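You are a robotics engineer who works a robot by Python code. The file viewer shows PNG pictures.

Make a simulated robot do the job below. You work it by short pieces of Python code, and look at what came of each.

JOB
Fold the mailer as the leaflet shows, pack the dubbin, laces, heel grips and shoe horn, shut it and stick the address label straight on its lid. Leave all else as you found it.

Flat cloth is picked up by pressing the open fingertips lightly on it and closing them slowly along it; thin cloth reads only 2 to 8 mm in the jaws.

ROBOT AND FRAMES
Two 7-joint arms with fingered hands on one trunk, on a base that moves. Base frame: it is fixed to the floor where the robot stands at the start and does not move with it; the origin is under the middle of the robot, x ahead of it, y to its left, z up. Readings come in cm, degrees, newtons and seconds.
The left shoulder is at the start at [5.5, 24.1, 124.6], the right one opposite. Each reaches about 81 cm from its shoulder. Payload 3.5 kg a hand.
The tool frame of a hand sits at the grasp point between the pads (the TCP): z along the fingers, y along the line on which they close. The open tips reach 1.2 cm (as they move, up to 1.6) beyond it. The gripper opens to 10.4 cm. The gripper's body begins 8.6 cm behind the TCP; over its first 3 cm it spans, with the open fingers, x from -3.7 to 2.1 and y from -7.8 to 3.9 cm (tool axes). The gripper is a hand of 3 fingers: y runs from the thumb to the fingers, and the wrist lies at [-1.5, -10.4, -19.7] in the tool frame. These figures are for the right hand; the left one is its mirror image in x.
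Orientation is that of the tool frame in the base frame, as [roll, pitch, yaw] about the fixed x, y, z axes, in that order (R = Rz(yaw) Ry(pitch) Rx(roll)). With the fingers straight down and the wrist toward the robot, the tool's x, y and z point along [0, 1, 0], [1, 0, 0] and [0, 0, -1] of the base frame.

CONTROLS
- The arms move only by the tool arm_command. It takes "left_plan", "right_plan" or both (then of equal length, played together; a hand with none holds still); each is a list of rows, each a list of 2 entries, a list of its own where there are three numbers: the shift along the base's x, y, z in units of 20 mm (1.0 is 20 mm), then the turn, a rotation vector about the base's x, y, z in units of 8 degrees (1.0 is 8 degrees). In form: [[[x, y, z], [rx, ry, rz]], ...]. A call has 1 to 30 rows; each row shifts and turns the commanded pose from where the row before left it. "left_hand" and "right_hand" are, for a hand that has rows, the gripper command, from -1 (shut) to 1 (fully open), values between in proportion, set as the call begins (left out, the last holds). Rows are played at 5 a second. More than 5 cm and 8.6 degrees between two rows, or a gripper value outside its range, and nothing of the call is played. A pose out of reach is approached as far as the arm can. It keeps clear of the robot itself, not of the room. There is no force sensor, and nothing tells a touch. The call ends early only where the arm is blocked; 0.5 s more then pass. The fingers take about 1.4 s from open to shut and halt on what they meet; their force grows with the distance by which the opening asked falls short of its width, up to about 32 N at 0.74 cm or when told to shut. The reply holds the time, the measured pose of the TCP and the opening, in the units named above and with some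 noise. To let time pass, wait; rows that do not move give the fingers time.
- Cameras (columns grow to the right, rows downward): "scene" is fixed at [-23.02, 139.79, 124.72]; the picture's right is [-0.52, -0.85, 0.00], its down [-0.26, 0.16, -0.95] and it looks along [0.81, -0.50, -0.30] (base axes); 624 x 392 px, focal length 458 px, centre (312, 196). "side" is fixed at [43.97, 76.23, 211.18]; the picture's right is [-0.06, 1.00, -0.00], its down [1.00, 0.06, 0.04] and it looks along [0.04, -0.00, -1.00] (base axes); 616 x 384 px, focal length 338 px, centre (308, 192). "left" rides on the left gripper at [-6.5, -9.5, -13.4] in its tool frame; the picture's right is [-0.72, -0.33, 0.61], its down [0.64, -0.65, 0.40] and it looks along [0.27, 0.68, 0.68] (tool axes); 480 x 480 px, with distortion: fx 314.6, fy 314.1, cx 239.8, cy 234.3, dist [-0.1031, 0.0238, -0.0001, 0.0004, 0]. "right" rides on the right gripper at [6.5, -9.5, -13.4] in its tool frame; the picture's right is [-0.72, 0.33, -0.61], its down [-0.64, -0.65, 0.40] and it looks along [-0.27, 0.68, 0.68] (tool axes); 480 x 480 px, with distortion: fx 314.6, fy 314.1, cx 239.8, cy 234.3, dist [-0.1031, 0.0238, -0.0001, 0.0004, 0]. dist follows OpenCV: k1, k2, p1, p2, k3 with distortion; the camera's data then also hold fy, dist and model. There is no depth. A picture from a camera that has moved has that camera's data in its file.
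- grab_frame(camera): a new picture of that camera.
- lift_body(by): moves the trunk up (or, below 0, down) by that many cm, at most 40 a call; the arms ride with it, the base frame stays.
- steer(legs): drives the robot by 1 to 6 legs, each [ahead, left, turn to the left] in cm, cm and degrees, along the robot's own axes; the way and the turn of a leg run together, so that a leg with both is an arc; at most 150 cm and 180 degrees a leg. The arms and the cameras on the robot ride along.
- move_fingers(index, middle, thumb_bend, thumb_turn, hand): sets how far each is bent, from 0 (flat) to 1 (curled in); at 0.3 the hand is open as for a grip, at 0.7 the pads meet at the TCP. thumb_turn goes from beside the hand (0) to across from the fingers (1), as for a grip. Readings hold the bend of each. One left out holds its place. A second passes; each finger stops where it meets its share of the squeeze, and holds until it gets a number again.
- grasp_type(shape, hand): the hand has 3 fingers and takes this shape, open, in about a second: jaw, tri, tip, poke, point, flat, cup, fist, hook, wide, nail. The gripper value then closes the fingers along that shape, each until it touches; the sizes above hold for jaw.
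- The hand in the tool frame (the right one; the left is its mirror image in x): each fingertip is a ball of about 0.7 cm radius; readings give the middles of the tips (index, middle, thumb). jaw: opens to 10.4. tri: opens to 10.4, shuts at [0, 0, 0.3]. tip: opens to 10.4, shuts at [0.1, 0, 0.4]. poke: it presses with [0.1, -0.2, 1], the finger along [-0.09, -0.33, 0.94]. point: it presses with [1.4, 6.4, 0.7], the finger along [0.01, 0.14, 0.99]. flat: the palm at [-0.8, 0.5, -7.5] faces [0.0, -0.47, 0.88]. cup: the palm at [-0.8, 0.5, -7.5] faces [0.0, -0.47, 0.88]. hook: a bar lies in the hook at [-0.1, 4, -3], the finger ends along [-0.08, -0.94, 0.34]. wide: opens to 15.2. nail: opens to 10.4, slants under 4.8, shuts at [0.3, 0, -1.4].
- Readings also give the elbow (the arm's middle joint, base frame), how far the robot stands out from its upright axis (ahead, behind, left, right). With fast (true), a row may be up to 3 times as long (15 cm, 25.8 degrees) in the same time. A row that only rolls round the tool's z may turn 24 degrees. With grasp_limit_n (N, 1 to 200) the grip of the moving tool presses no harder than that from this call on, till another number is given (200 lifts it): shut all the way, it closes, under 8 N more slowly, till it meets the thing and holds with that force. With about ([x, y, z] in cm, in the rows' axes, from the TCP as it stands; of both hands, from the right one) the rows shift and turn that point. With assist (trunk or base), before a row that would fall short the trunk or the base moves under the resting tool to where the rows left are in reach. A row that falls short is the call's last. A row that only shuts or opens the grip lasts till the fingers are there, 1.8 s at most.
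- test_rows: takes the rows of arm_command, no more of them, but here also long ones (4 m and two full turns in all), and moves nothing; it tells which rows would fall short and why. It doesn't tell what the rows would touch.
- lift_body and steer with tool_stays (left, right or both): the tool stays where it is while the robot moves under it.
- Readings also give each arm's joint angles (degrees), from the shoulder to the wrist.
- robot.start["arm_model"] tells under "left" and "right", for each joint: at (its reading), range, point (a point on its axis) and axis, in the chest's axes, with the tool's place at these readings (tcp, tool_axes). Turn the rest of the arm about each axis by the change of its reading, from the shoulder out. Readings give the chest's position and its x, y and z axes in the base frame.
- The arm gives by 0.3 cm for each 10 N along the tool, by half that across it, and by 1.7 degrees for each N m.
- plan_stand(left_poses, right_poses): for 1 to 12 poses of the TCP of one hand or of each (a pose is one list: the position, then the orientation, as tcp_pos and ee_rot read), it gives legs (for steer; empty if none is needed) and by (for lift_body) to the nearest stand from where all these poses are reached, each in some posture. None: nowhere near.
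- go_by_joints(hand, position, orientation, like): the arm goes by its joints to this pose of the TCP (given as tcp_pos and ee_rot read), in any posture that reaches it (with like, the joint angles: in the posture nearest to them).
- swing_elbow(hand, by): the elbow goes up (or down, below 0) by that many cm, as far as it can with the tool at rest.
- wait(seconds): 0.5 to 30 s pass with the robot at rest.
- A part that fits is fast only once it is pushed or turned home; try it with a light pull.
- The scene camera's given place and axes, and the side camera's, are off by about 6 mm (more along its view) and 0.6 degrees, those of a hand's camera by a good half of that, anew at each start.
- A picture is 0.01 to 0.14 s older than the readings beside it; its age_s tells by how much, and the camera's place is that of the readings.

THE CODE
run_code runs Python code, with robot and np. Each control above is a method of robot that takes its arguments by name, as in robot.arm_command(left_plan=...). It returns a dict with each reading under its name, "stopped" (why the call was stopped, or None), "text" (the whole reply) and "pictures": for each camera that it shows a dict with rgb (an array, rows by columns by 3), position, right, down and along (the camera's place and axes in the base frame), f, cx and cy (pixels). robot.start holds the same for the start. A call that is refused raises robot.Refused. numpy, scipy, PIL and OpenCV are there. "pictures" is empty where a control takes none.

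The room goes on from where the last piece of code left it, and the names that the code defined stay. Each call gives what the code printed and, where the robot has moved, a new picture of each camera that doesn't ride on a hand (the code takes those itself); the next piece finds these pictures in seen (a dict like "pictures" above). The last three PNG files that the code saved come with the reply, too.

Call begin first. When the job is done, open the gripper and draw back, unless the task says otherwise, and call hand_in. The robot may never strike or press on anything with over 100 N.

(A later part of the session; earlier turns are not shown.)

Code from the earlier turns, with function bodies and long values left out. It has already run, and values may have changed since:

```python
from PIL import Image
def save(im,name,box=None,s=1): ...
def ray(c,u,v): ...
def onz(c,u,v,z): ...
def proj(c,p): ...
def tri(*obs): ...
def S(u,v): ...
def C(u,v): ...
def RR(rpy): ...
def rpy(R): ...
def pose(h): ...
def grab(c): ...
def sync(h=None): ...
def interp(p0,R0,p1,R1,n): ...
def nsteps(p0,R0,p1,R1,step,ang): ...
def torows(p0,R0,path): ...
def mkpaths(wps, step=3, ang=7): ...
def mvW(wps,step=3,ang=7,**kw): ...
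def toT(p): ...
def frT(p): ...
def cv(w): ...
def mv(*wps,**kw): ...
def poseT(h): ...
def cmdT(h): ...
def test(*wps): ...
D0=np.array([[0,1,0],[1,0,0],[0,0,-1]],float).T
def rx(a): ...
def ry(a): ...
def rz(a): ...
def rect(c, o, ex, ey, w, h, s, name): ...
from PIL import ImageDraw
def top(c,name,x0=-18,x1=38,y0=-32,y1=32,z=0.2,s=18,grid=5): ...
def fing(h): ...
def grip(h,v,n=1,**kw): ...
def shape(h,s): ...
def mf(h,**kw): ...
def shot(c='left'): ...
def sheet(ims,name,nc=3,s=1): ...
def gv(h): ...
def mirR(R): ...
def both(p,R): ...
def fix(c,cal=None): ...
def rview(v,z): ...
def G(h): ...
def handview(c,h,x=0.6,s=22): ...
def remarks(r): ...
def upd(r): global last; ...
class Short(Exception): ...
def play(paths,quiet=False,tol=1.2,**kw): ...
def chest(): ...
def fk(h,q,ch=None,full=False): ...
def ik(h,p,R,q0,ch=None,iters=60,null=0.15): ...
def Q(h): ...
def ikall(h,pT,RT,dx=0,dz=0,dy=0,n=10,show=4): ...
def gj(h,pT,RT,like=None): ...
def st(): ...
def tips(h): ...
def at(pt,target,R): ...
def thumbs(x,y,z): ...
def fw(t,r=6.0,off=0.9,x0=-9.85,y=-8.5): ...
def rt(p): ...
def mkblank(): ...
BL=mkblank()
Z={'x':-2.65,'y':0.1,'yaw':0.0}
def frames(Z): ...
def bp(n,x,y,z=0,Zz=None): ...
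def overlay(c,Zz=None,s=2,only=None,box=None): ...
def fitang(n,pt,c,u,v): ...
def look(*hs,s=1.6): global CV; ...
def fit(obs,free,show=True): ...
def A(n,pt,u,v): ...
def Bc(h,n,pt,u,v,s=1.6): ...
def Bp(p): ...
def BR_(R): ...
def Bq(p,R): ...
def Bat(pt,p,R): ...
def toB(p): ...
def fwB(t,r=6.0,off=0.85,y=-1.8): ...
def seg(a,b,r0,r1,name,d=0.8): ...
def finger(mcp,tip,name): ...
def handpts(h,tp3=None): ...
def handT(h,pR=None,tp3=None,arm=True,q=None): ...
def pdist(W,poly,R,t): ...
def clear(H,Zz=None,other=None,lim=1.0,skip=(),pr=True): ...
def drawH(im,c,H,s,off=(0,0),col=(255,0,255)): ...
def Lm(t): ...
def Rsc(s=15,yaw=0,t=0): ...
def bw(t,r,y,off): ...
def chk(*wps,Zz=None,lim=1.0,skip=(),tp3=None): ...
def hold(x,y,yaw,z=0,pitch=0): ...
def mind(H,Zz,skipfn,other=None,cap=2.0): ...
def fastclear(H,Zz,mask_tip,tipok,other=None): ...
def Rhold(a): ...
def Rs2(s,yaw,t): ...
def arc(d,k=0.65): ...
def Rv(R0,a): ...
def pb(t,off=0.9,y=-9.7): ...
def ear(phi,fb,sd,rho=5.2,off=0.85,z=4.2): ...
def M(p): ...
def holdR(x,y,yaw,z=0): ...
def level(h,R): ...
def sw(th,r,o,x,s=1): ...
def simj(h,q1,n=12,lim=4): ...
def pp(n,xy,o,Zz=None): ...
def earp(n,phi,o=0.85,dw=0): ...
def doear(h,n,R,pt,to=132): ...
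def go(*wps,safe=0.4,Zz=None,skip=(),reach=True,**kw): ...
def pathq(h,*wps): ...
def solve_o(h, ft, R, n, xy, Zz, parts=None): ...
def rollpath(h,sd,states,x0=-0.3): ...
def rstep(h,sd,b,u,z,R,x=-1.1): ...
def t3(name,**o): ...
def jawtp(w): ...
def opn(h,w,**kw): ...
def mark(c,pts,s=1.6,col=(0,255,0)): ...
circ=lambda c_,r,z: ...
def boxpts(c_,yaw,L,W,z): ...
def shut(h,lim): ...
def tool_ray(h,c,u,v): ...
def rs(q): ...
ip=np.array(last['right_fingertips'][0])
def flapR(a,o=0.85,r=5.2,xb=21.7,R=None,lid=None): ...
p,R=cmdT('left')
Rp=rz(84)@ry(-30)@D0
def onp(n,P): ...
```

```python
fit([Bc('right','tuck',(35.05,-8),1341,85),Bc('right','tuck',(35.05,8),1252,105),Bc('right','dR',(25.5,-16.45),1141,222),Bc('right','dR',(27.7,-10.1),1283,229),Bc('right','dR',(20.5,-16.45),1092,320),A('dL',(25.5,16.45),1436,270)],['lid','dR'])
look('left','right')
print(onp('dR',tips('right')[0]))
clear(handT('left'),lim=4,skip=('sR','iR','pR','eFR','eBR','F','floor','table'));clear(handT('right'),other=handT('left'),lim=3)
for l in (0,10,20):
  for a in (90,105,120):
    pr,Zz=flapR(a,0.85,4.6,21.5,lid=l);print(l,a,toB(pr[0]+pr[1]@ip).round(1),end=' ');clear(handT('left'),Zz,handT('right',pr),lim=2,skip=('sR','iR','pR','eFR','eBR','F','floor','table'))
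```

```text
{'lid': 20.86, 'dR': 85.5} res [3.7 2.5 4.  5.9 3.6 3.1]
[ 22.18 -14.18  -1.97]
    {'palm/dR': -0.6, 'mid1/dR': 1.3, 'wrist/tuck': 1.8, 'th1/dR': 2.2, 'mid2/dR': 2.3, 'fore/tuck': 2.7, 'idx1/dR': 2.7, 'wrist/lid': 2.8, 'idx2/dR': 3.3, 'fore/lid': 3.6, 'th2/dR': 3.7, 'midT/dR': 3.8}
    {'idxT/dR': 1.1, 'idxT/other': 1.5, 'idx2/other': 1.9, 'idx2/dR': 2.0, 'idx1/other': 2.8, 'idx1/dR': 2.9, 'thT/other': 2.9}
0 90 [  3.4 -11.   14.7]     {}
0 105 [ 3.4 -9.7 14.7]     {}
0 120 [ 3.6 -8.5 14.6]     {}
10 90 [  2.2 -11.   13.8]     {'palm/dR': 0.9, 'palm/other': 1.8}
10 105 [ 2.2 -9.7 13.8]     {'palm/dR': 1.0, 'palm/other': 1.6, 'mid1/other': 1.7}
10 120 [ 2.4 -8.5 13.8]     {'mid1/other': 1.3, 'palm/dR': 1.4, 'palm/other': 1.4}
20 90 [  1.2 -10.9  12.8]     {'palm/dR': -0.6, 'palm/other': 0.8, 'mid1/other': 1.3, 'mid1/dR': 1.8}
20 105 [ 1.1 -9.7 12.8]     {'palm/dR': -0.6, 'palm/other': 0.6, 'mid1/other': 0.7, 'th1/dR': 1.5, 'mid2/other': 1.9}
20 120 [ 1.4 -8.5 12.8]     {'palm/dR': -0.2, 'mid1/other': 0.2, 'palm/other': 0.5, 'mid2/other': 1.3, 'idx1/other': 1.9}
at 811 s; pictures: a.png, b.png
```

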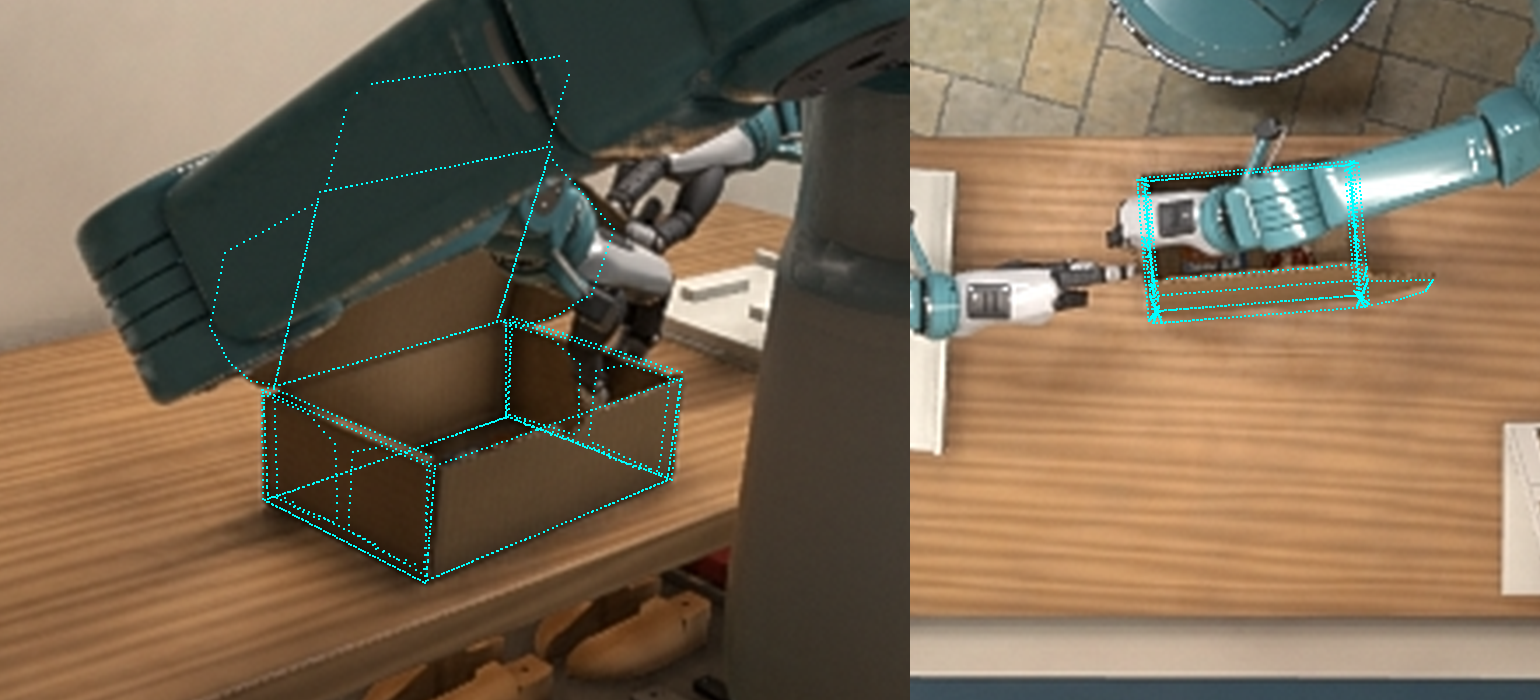

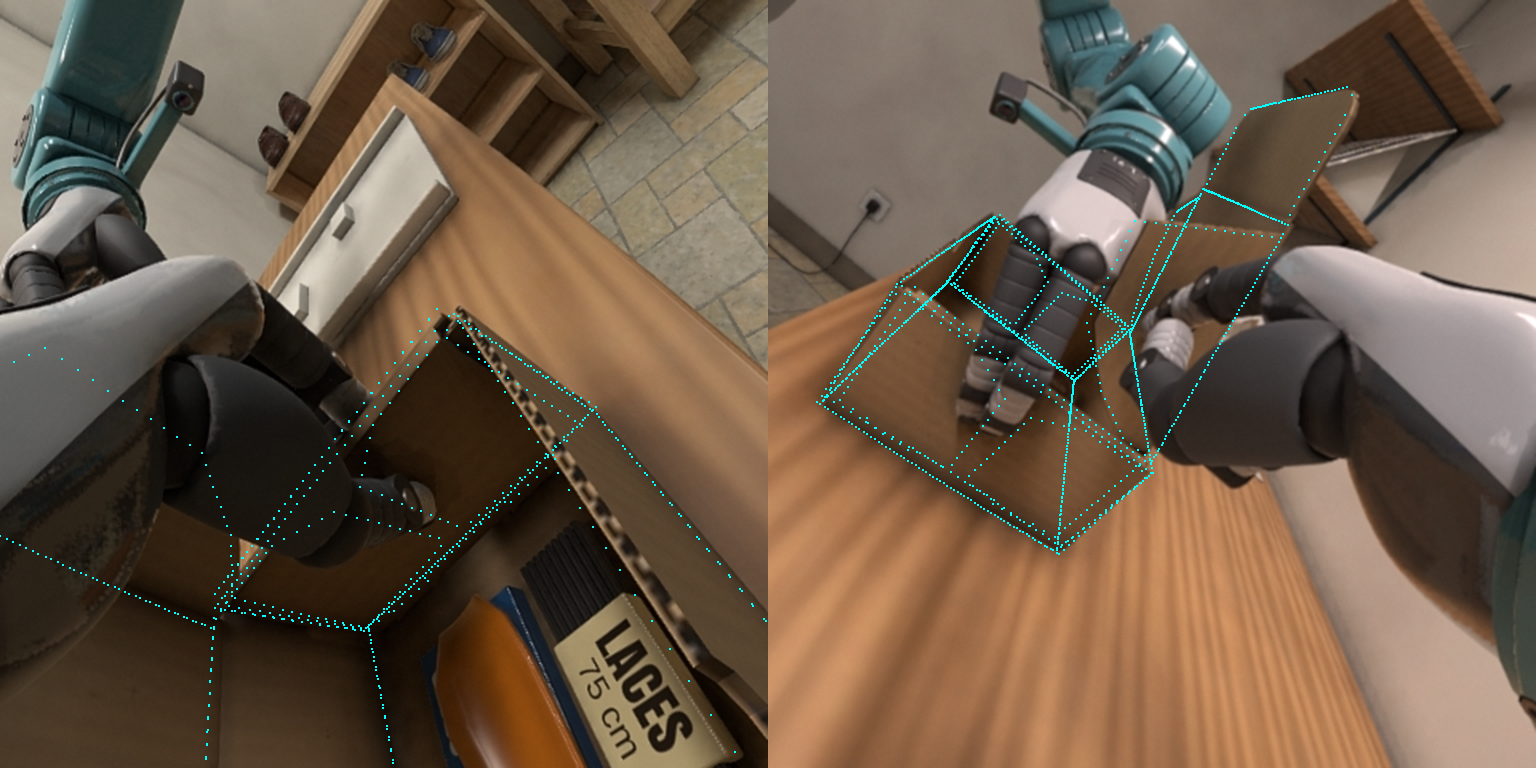

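```python
Z.update(lid=22,dR=72)
p,R=cmdT('left');Rn=BR_(ry(-25)@rz(-90)@ry(-12)@D0)
mv({'left':(p,Rn)},step=0.5,ang=1.5)
clear(handT('left'),lim=4,skip=('sR','iR','pR','eFR','eBR','floor','table'))
mv(*[{'right':flapR(a,0.85,4.7,21.8,lid=l)[0]} for a,l in [(85,16),(95,13),(105,11)]],step=0.6)
Z.update(lid=11,dR=105)
look('left','right');st();print(fing('right'),fing('left'))
```

```text
left at [-4.36 -8.32  4.97] err [ 0.02 -0.15 -0.08] ang 0.4 w 0.61 t 812.7
    {'palm/dR': 1.6, 'mid1/dR': 1.8, 'mid2/dR': 2.2, 'th1/F': 2.4, 'th2/F': 2.6, 'idx1/F': 2.9, 'idx2/F': 3.1, 'idx1/dR': 3.5, 'midT/dR': 3.7, 'idx2/dR': 3.7}
right at [  0.51 -12.14  10.91] err [ 0.1  -0.07  0.05] ang 0.3 w 9.61 t 814.3
base [5.87, 75.89, 3.4] chest [-44.35   2.5   39.73] [-31.2, 44.2]
left [-4.38 -8.31  4.94] [ 57.2  16.3 -79.5 100.   36.5 -42.6 -11.7] elbow [-19.16  32.33  20.92]
right [  0.51 -12.14  10.91] [ 62.2  48.8 -68.2  81.  137.2 -58.2 -85.8] elbow [-23.58 -42.52  28.14]
('point', 9.61, [0.29, 1.0, 0.99, 0.87], [[1.43, 6.26, -0.11], [-1.07, -0.64, -5.71], [1.76, 3.1, -2.7]]) ('jaw', 0.55, [0.7, 0.69, 0.68, 1.0], [[-0.78, 0.87, 0.28], [1.11, 0.84, 0.38], [0.17, -0.99, 0.2]])
at 814 s; pictures: scene, side, a.png, b.png
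```

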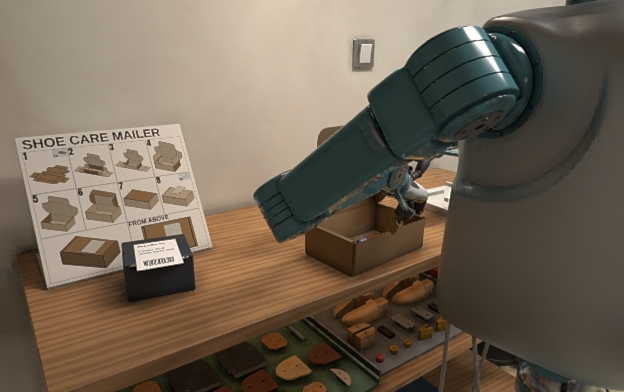

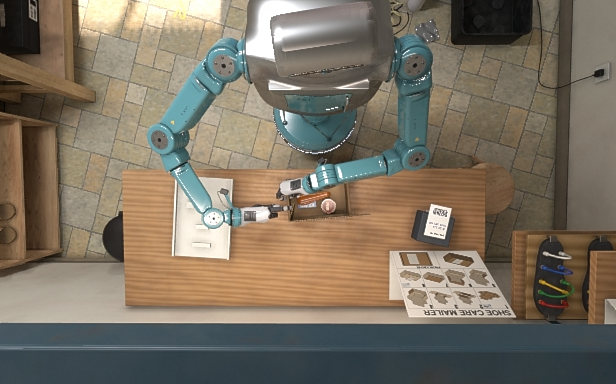

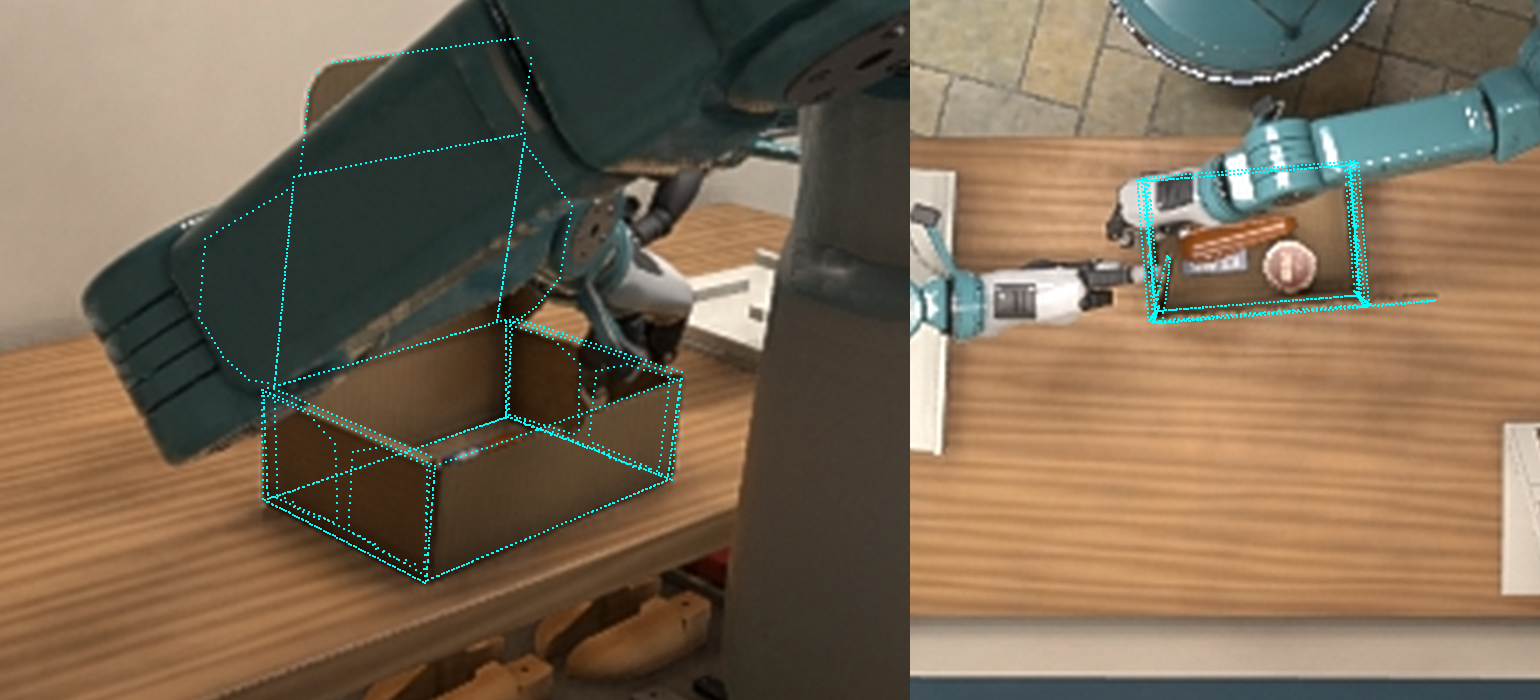

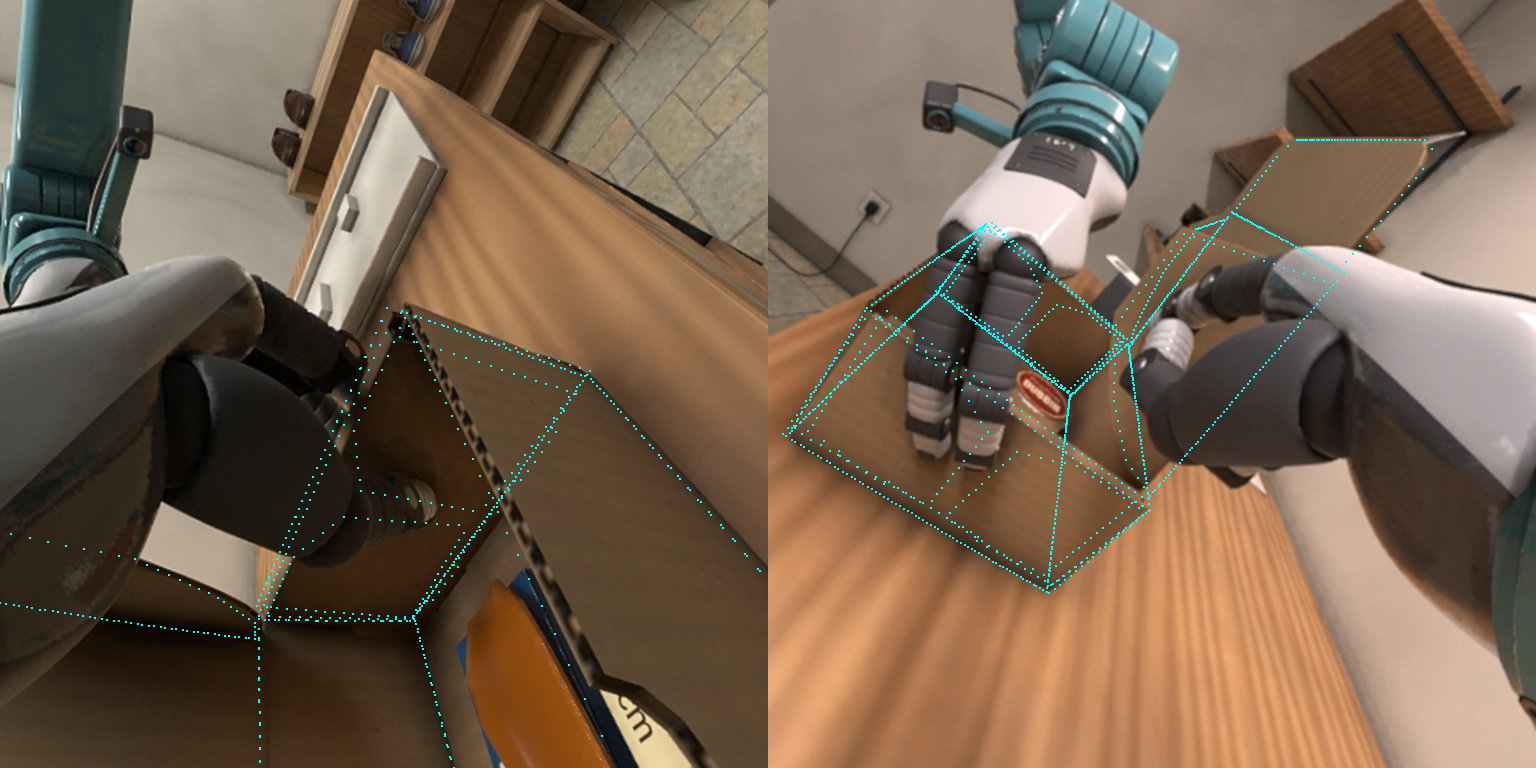

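```python
mv(*[{'right':flapR(a,0.85,4.6,21.8,lid=l)[0]} for a,l in [(115,9),(124,8)]],step=0.5)
upd(robot.wait(seconds=2))
Z.update(lid=8,dR=123);look('right');c1=CV['right'];im1=np.array(Image.open('b.png'))
mv(*[{'right':flapR(a,0.85,4.6,21.8,lid=l)[0]} for a,l in [(110,9),(95,10),(80,10),(62,10)]],step=0.7)
upd(robot.wait(seconds=1))
Z.update(lid=8,dR=88)
look('left','right');Image.fromarray(im1).save('c.png');st()
```

```text
right at [  1.12 -10.58  11.22] err [-0.   -0.05  0.04] ang 0.3 w 0.0 t 815.6
right at [  1.9  -15.35  11.22] err [ 0.02 -0.09  0.14] ang 0.2 w 0.0 t 819.8
base [5.88, 75.89, 3.4] chest [-44.37   2.53  39.92] [-31.2, 44.2]
left [-4.35 -8.34  4.95] [ 57.2  16.1 -79.8  99.5  36.8 -42.1 -12.1] elbow [-19.22  32.28  20.86]
right [  1.89 -15.35  11.22] [ 62.9  48.3 -66.7  73.3 138.7 -64.9 -89.4] elbow [-23.06 -42.23  28.08]
at 821 s; pictures: scene, side, a.png, b.png, c.png
```

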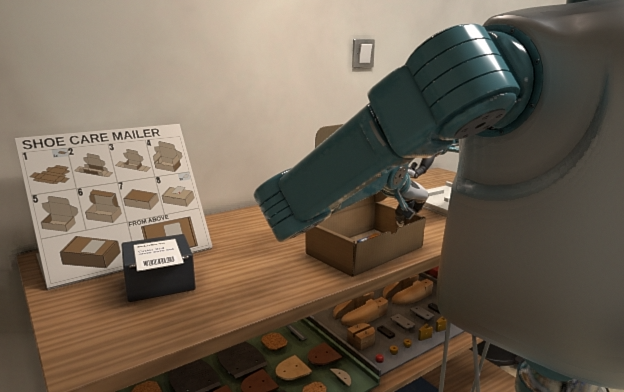

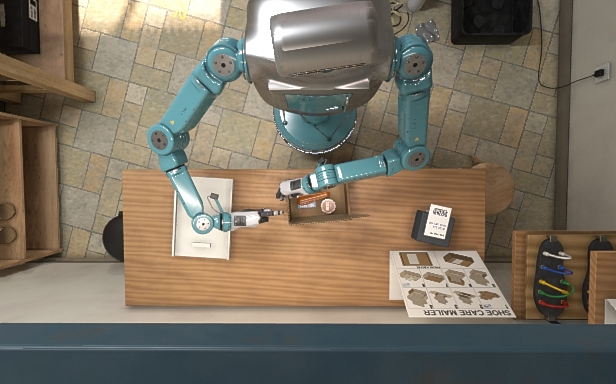

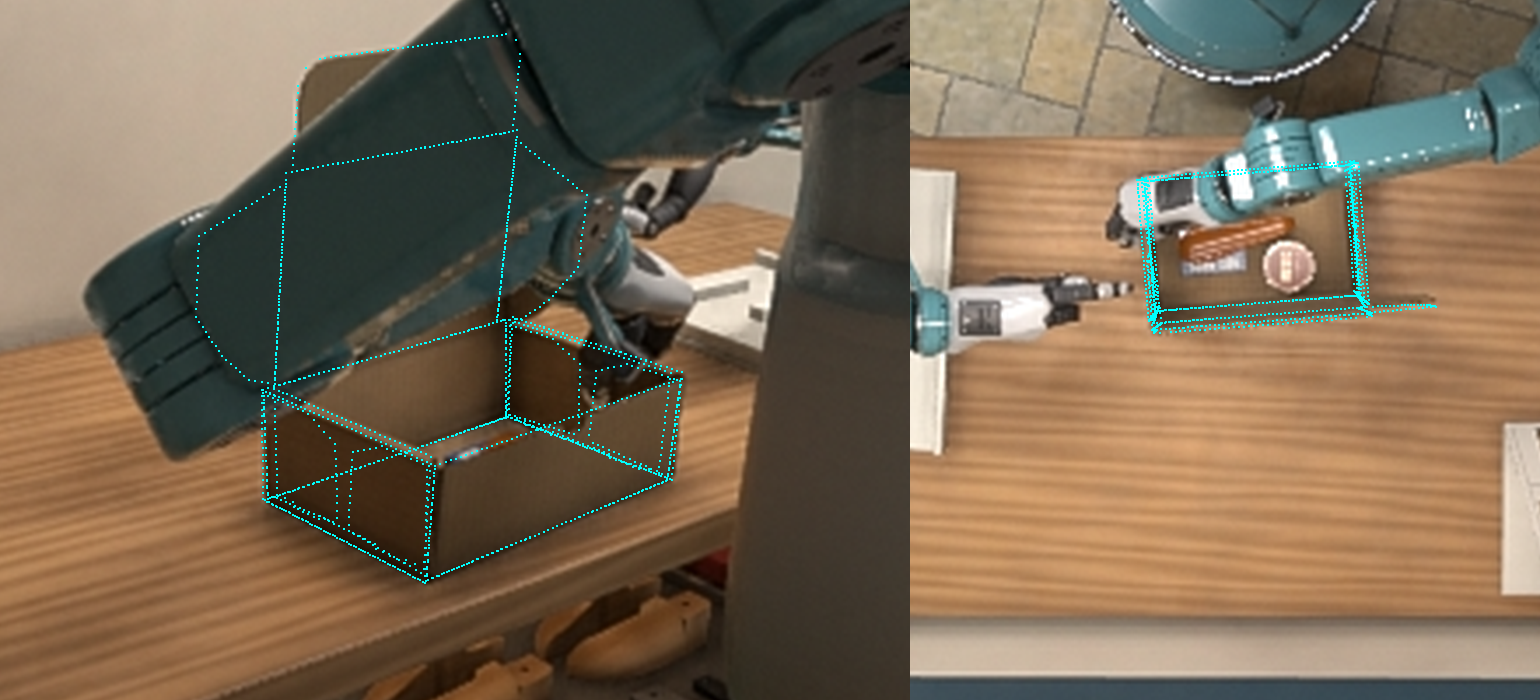

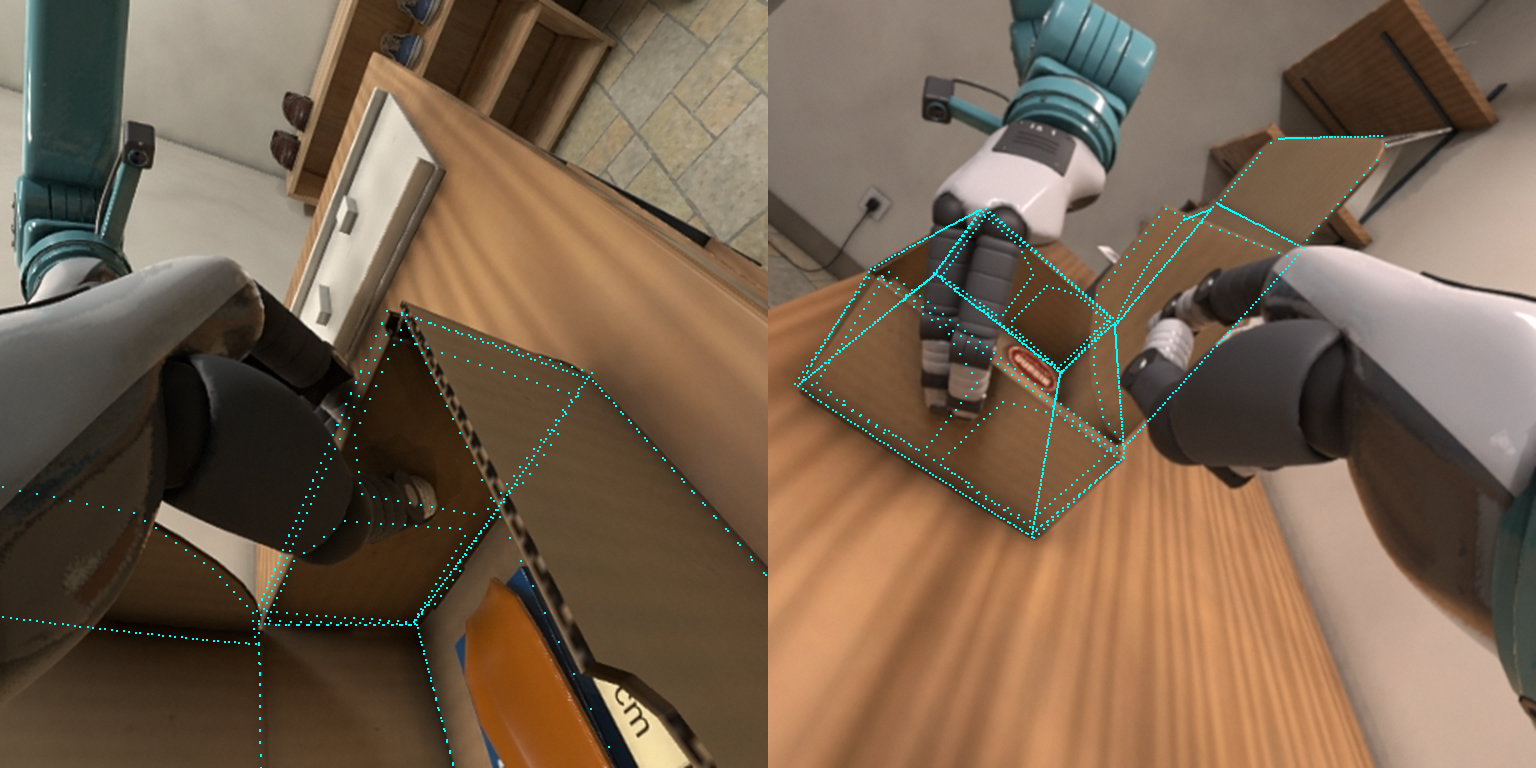

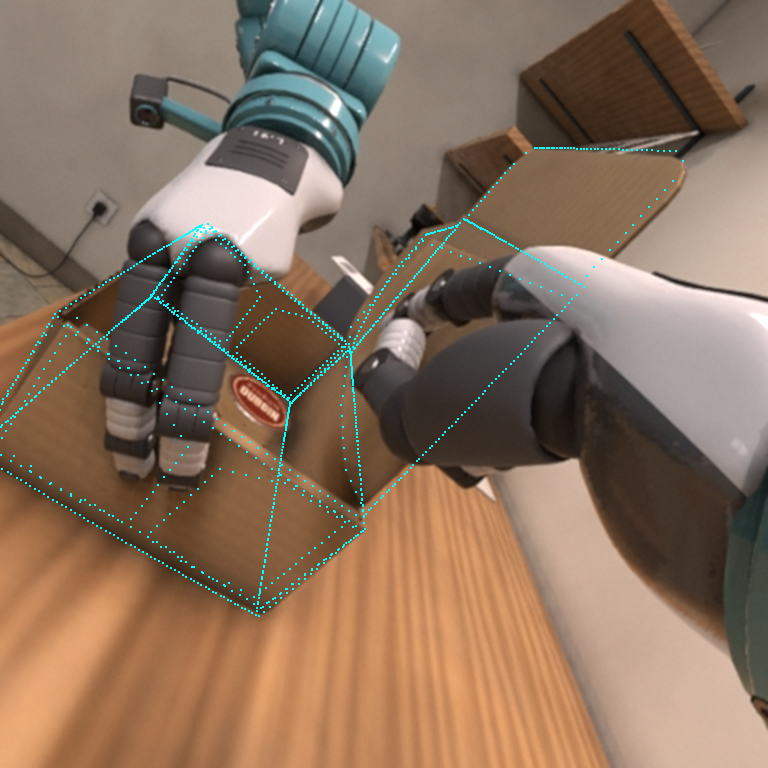

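```python
def edge(c,n,key,angs,s=4,box=None,Zz=None):
    I=Image.fromarray(c['rgb']);box=box or (0,0,*I.size)
    I=I.crop(box).resize((int((box[2]-box[0])*s),int((box[3]-box[1])*s)),Image.LANCZOS);d=ImageDraw.Draw(I)
    cols=[(255,0,0),(0,255,0),(0,200,255),(255,255,0),(255,0,255)]
    for a,col in zip(angs,cols):
        R,t=frames(dict(Zz or Z,**{key:a}))[n];P=np.array(BL[n][3],float)
        pts=np.vstack([np.linspace(P[i],P[(i+1)%len(P)],max(2,int(np.linalg.norm(P[i]-P[(i+1)%len(P)])*1.5))) for i in range(len(P))])
        W=np.c_[pts,np.zeros(len(pts))]@R.T+t
        for u,v in (proj(c,frT(W))+0.5-box[:2])*s: d.rectangle([u-1,v-1,u+1,v+1],fill=col)
    return np.array(I)
a=edge(CV['left'],'dR','dR',[70,80,90],s=4,box=(40,270,220,450))
b=edge(CV['side'],'dR','dR',[],s=12,box=(265,180,325,240))
c=edge(CV['side'],'dR','dR',[70,80,90],s=12,box=(265,180,325,240))
Image.fromarray(np.hstack([a,b,c])).save('c.png')
```

```text
at 821 s; pictures: none, as the robot has not moved
```

```python
import os
print(os.getcwd(),a.shape,b.shape)
Image.fromarray(np.hstack([a,c])).save('d.png')
```

```text
/workdir/runs/start0 (720, 720, 3) (720, 720, 3)
at 821 s; pictures: d.png
```

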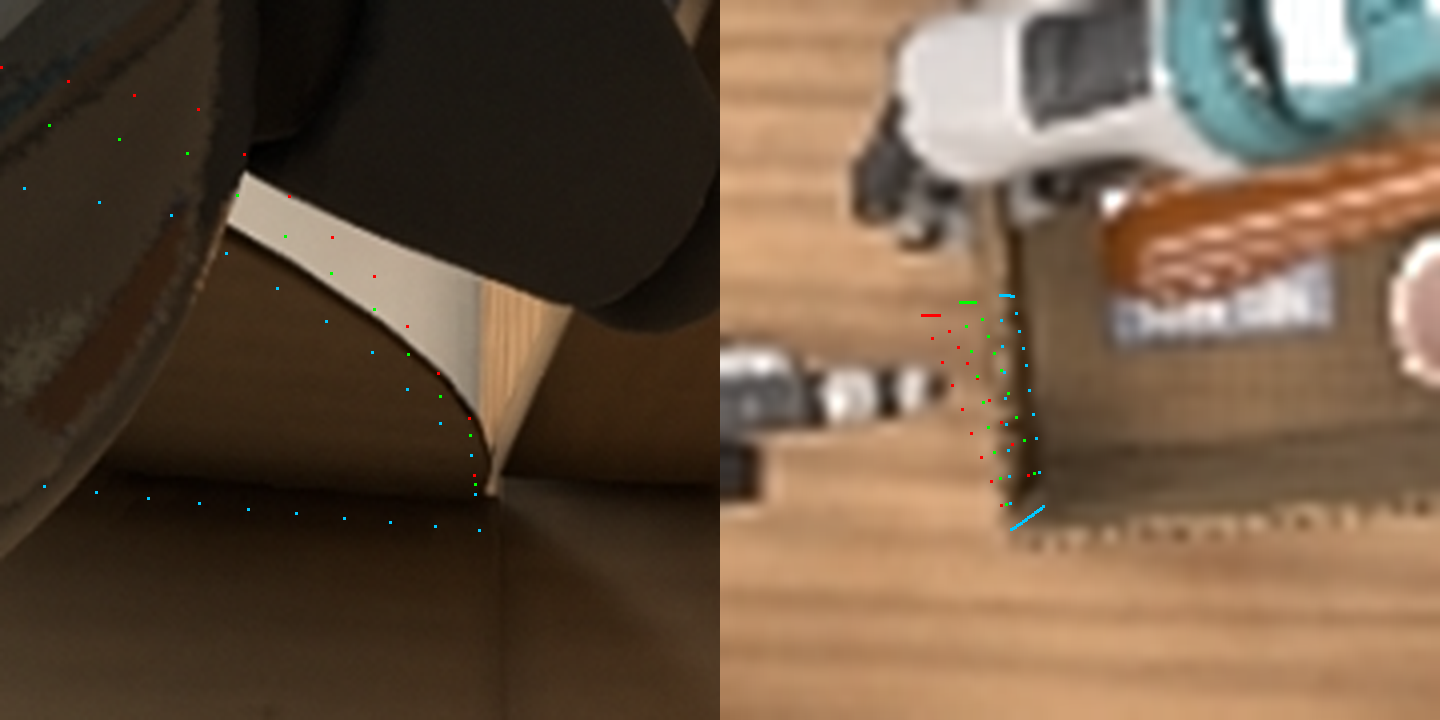

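```python
Z.update(lid=8,dR=88)
go({'right':Bat(ip,[0,-19,16],Rp)},step=2)
p,R=cmdT('left');mv({'left':(p+[0,0,0.25],R)},step=0.3)
opn('left',4.0)
l1=Bq([-4.0,-10.9,11.8],ry(-25)@rz(-90)@ry(-12)@D0)
RpL=mirR(rz(88)@ry(-30)@D0)
l2=Bq([-5,20,14],RpL)
chk({'left':l1},{'left':l2},lim=1.5)
go({'left':l1},step=1.2,safe=0.1)
go({'left':l2},step=3)
shape('left','point');shape('right','jaw');opn('right',4.5)
upd(robot.wait(seconds=0.5))
print(fing('left'),fing('right'))
look('left','right');st()
```

```text
right at [ -0.8  -21.63  12.85] err [-0.04 -0.15 -0.01] ang 0.2 w 0.0 t 822.1
left at [-4.45 -8.34  5.19] err [-0.06 -0.17 -0.11] ang 0.2 w 0.51 t 822.7
chk n 14 {'l:idxT/sR': (1.2, 0), 'l:idxT/pR': (1.2, 0), 'l:midT/sR': (1.3, 0), 'l:midT/pR': (1.3, 0)} margin {'left': 21} err {'left': np.float64(0.0)}
left at [-6.67 -8.53 11.66] err [-0.09 -0.19 -0.14] ang 0.2 w 3.75 t 826.0
left at [-10.26  22.1   13.88] err [-0.28 -0.29 -0.12] ang 0.2 w 3.75 t 828.8
('point', 0.0, [0.29, 1.0, 0.98, 0.87], [[-1.36, 6.31, -0.01], [1.01, -0.69, -5.74], [-1.71, 3.1, -2.7]]) ('jaw', 4.52, [0.53, 0.52, 0.52, 1.0], [[0.58, 2.87, 0.42], [-1.12, 3.03, 0.41], [-0.1, -3.02, 0.32]])
base [5.88, 75.89, 3.4] chest [-44.09   2.62  39.2 ] [-30.7, 44.8]
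left [-10.26  22.07  13.88] [ 44.4  73.6 -55.2 112.6 139.1 -47.1 -82.2] elbow [-34.35  55.04  31.22]
right [ -0.76 -21.6   12.87] [ 60.5  58.6 -62.5  78.5 141.5 -70.3 -90.5] elbow [-26.81 -45.85  29.49]
at 833 s; pictures: scene, side, a.png, b.png
```

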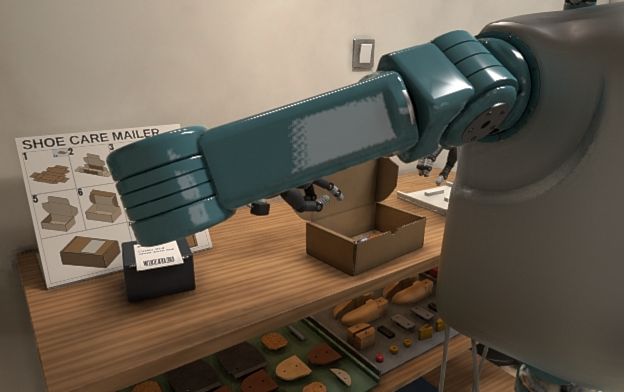

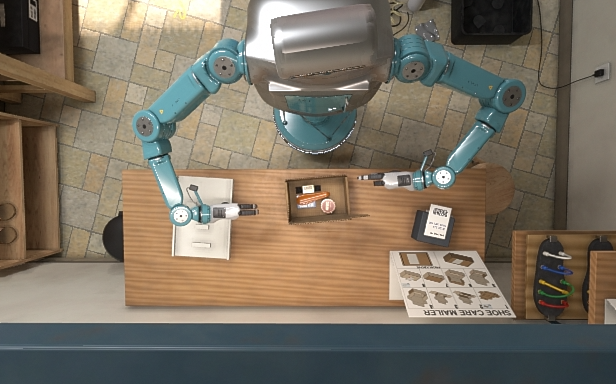

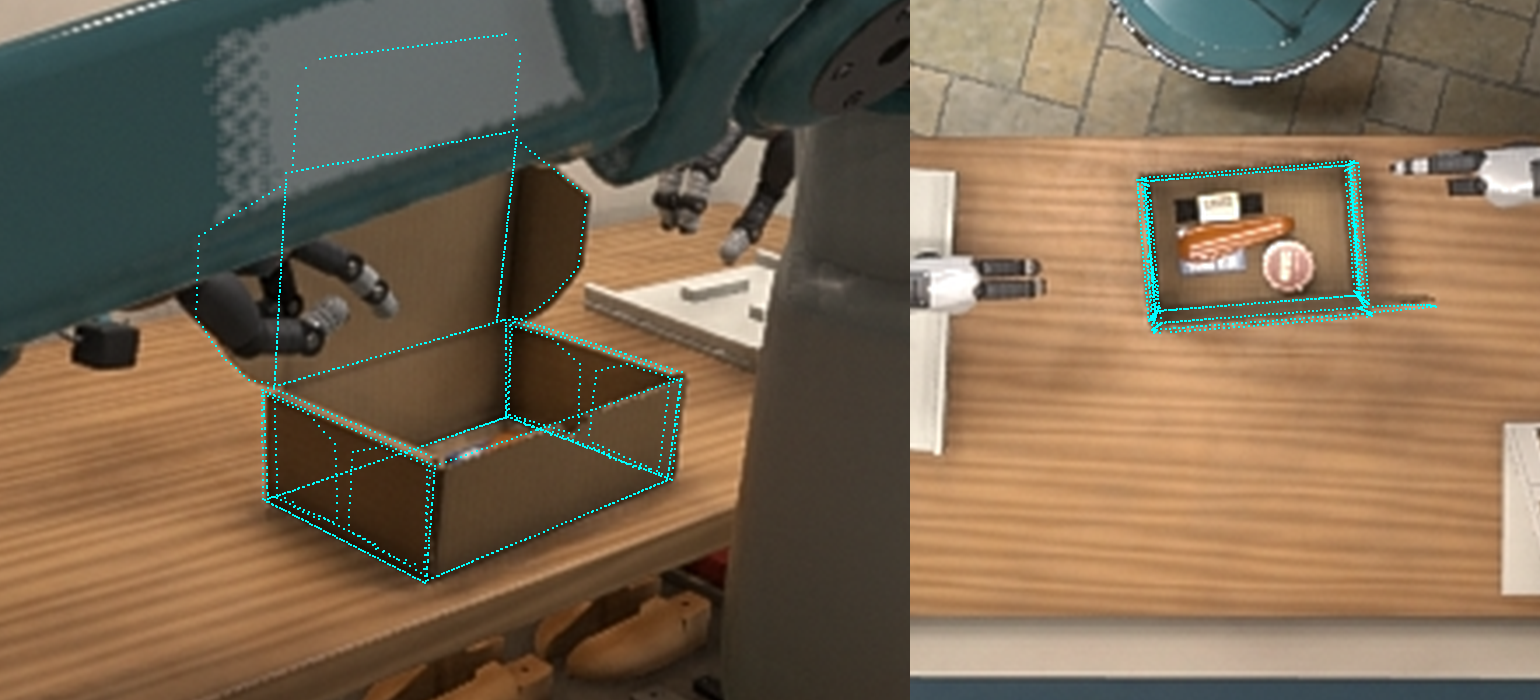

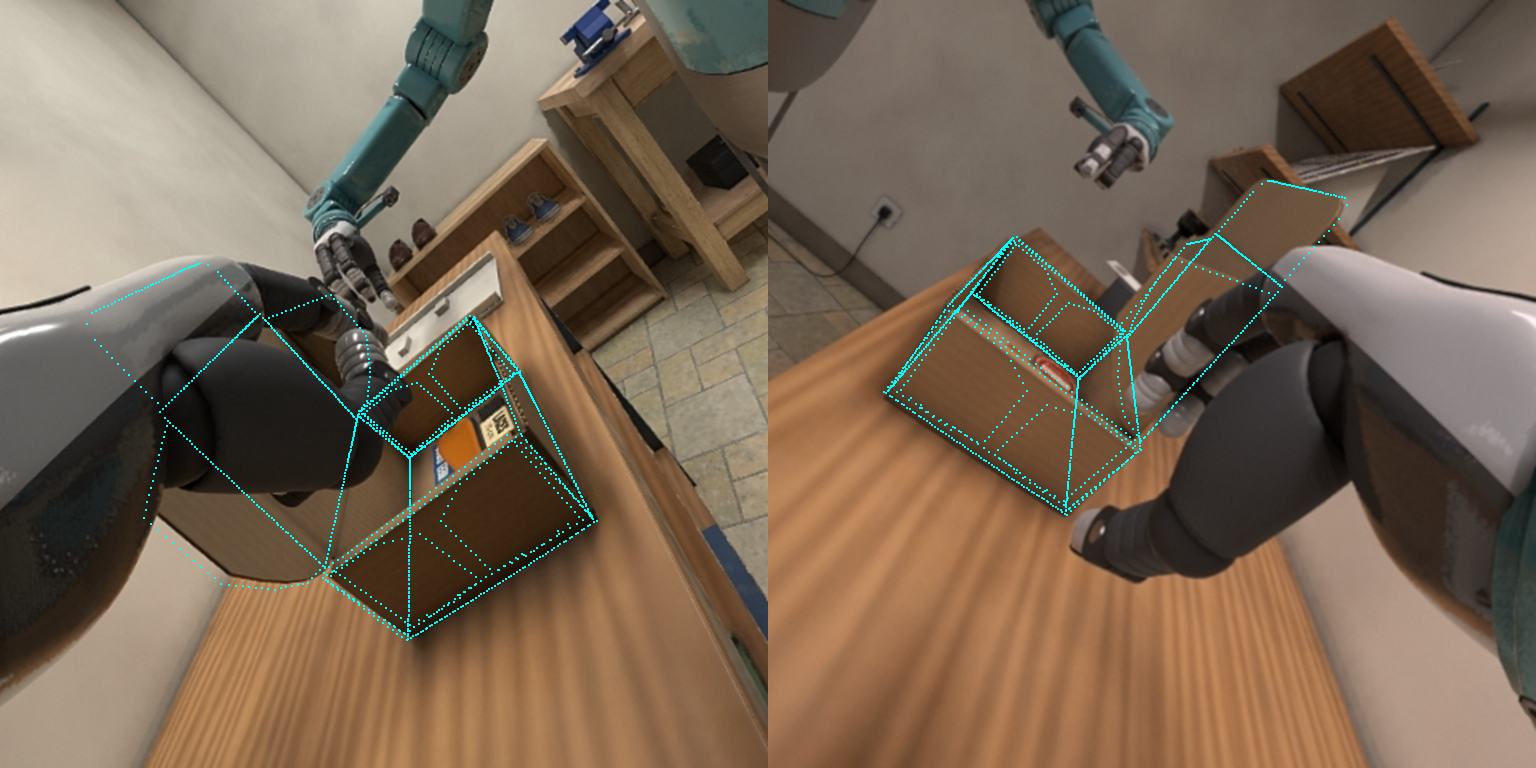

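```python
Z['dL']=4
ipl=np.array([-1.38,6.3,0.0])
RpL=mirR(rz(90)@ry(-30)@D0)
def flapL(a,o=0.85,r=5.0,xb=21.5,R=None,lid=None):
    Zz=dict(Z,dL=a)
    if lid is not None: Zz['lid']=lid
    return at(ipl,pp('dL',(xb,10.1+r),o,Zz),BR_(RpL if R is None else R)),Zz
Rw3=mirR(ry(-25)@rz(-90)@ry(-12)@D0)
r0=Bq([-6.5,-14,13],mirR(ry(-15)@rz(-85)@ry(-15)@D0));r1=Bq([-4.0,10.9,11.8],Rw3);r2=Bq([-1.8,10.9,5.4],Rw3)
chk({'right':r0},{'right':r1},{'right':r2},lim=2)
pathq('right',{'right':r0},{'right':r1},{'right':r2})
w0=flapL(4,-3.5,9)[0];w1=flapL(4,2.0,8.5)[0];w2=flapL(4,2.0,5.2)[0]
chk({'left':w0},{'left':w1},{'left':w2},lim=4)
pathq('left',{'left':w0},{'left':w1},{'left':w2},*[{'left':flapL(a,lid=l)[0]} for a,l in [(30,22),(60,22),(90,15),(124,10)]])
for a,l in [(30,26),(60,26),(90,18),(124,10)]:
    pr,Zz=flapL(a,lid=l);print(a,l,end=' ');clear(handT('right',r2,jawtp(0.6)),Zz,handT('left',pr),lim=3,skip=('sL','iL','pL','eFL','eBL','floor','table'))
```

```text
chk n 17 {'r:idx1/other': (-1.0, 13), 'r:mid1/other': (-0.5, 13), 'r:palm/other': (0.0, 14), 'r:idx2/other': (0.4, 13), 'r:mid2/other': (0.6, 13), 'r:idxT/sL': (1.5, 15), 'r:idxT/pL': (1.5, 15), 'r:midT/sL': (1.7, 16), 'r:idx2/sL': (1.7, 16), 'r:midT/pL': (1.8, 15), 'r:thT/iL': (1.8, 15), 'r:mid2/sL': (1.8, 16), 'r:mid2/pL': (1.8, 16), 'r:idx2/pL': (1.8, 16), 'r:thT/pL': (1.9, 15), 'r:idxT/eFL': (1.9, 16), 'r:idx1/sL': (2.0, 16), 'r:idx1/pL': (2.0, 16)} margin {'right': 19} err {'right': np.float64(0.0)}
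0 [ -2.4 -19.5  12.9] [ 57.  61. -59.  90. 136. -63. -86.] 0.0
2 [ -5.6 -15.6  12.9] [ 53.  65. -57. 108. 123. -51. -76.] 0.0
4 [ -8.8 -11.6  13. ] [ 54.  66. -61. 124. 101. -42. -58.] 0.0
6 [-8.7 -6.1 12.7] [ 57.  57. -65. 125.  85. -42. -43.] 0.0
8 [-8.6 -0.5 12.5] [ 58.  46. -67. 125.  70. -45. -31.] 0.0
10 [-8.5  5.1 12.2] [ 59.  35. -70. 122.  59. -49. -24.] 0.0
12 [-8.3 10.6 11.9] [ 60.  24. -72. 116.  51. -52. -20.] 0.0
14 [-7.5 13.5  9.7] [ 58.  18. -74. 109.  48. -50. -22.] 0.0
16 [-6.1 13.6  5.4] [ 56.  18. -76. 102.  48. -44. -28.] 0.0
chk n 8 {'l:idxT/dL': (1.1, 7), 'l:idx2/dL': (1.3, 7), 'l:idx1/dL': (1.6, 7), 'l:thT/dL': (2.7, 7), 'l:th2/dL': (3.9, 7)} margin {'left': 26} err {'left': np.float64(0.0)}
0 [-7.7 23.6 13.2] [ 44.  69. -51. 105. 138. -54. -83.] 0.0
2 [-3.3 26.1 11.7] [ 44.  60. -45.  88. 133. -66. -84.] 0.0
4 [ 1.7 27.6 11.1] [ 50.  49. -41.  70. 126. -78. -86.] 0.0
6 [ 4.7 26.1 11.3] [ 54.  41. -39.  61. 121. -81. -85.] 0.0
8 [ 2.5 24.  10.8] [ 48.  43. -35.  72. 118. -77. -81.] 0.0
10 [-1.9 21.8  9.6] [ 37.  46. -31.  87. 116. -71. -77.] 0.0
12 [-1.5 18.  10.4] [ 38.  42. -32.  90. 111. -69. -71.] 0.0
13 [-0.9 16.5 10.7] [ 40.  40. -32.  89. 109. -68. -69.] 0.0
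30 26     {'th1/F': 2.6, 'th2/F': 2.8, 'idx1/F': 2.8, 'idx2/F': 3.0}
60 26     {'palm/dL': 1.6, 'mid1/dL': 1.8, 'mid2/dL': 2.0, 'th1/F': 2.6, 'mid1/other': 2.7, 'th2/F': 2.8, 'idx1/F': 2.8, 'idx2/F': 3.0}
90 18     {'palm/dL': 1.7, 'th1/F': 2.6, 'mid1/dL': 2.6, 'th2/F': 2.8, 'idx1/F': 2.8, 'mid1/other': 2.9, 'palm/other': 2.9, 'idx2/F': 3.0, 'mid2/dL': 3.0}
124 10     {'th1/F': 2.6, 'th2/F': 2.8, 'idx1/F': 2.8, 'mid1/other': 2.8, 'idx2/F': 3.0}
at 833 s; pictures: none, as the robot has not moved
```

```python
go({'left':w0},{'left':w1},{'left':w2},step=2)
go({'right':r0},{'right':r1},step=2.5)
go({'right':r2},step=1.2)
shut('right',22)
p,R=cmdT('right');mv({'right':(p+[0,0,-0.4],R)},step=0.3)
look('left','right');st()
```

```text
left at [ 4.97 24.26 11.29] err [ 0.02 -0.19 -0.05] ang 0.3 w 0.0 t 836.0
right at [-8.23 13.27 11.77] err [ 0.05 -0.13 -0.03] ang 0.2 w 4.52 t 839.9
right at [-5.96 13.63  5.52] err [0.12 0.06 0.12] ang 0.2 w 4.52 t 841.5
shut ('jaw', 0.35, [0.7, 0.7, 0.66, 1.0], [[0.97, 0.57, 0.32], [-1.1, 0.68, 0.34], [0.02, -1.34, 0.32]])
right at [-6.1  13.51  5.53] err [-0.01 -0.06  0.53] ang 0.5 w 0.31 t 845.5
base [5.87, 75.89, 3.4] chest [-44.06   2.45  39.31] [-30.7, 44.8]
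left [ 4.92 24.26 11.34] [ 61.3  44.7 -56.   62.9 132.4 -73.2 -88.5] elbow [-22.52  46.09  26.66]
right [-6.1  13.51  5.53] [ 63.6  19.  -85.  101.8  48.  -37.  -19.3] elbow [-17.43 -28.58  22.96]
at 845 s; pictures: scene, side, a.png, b.png
```

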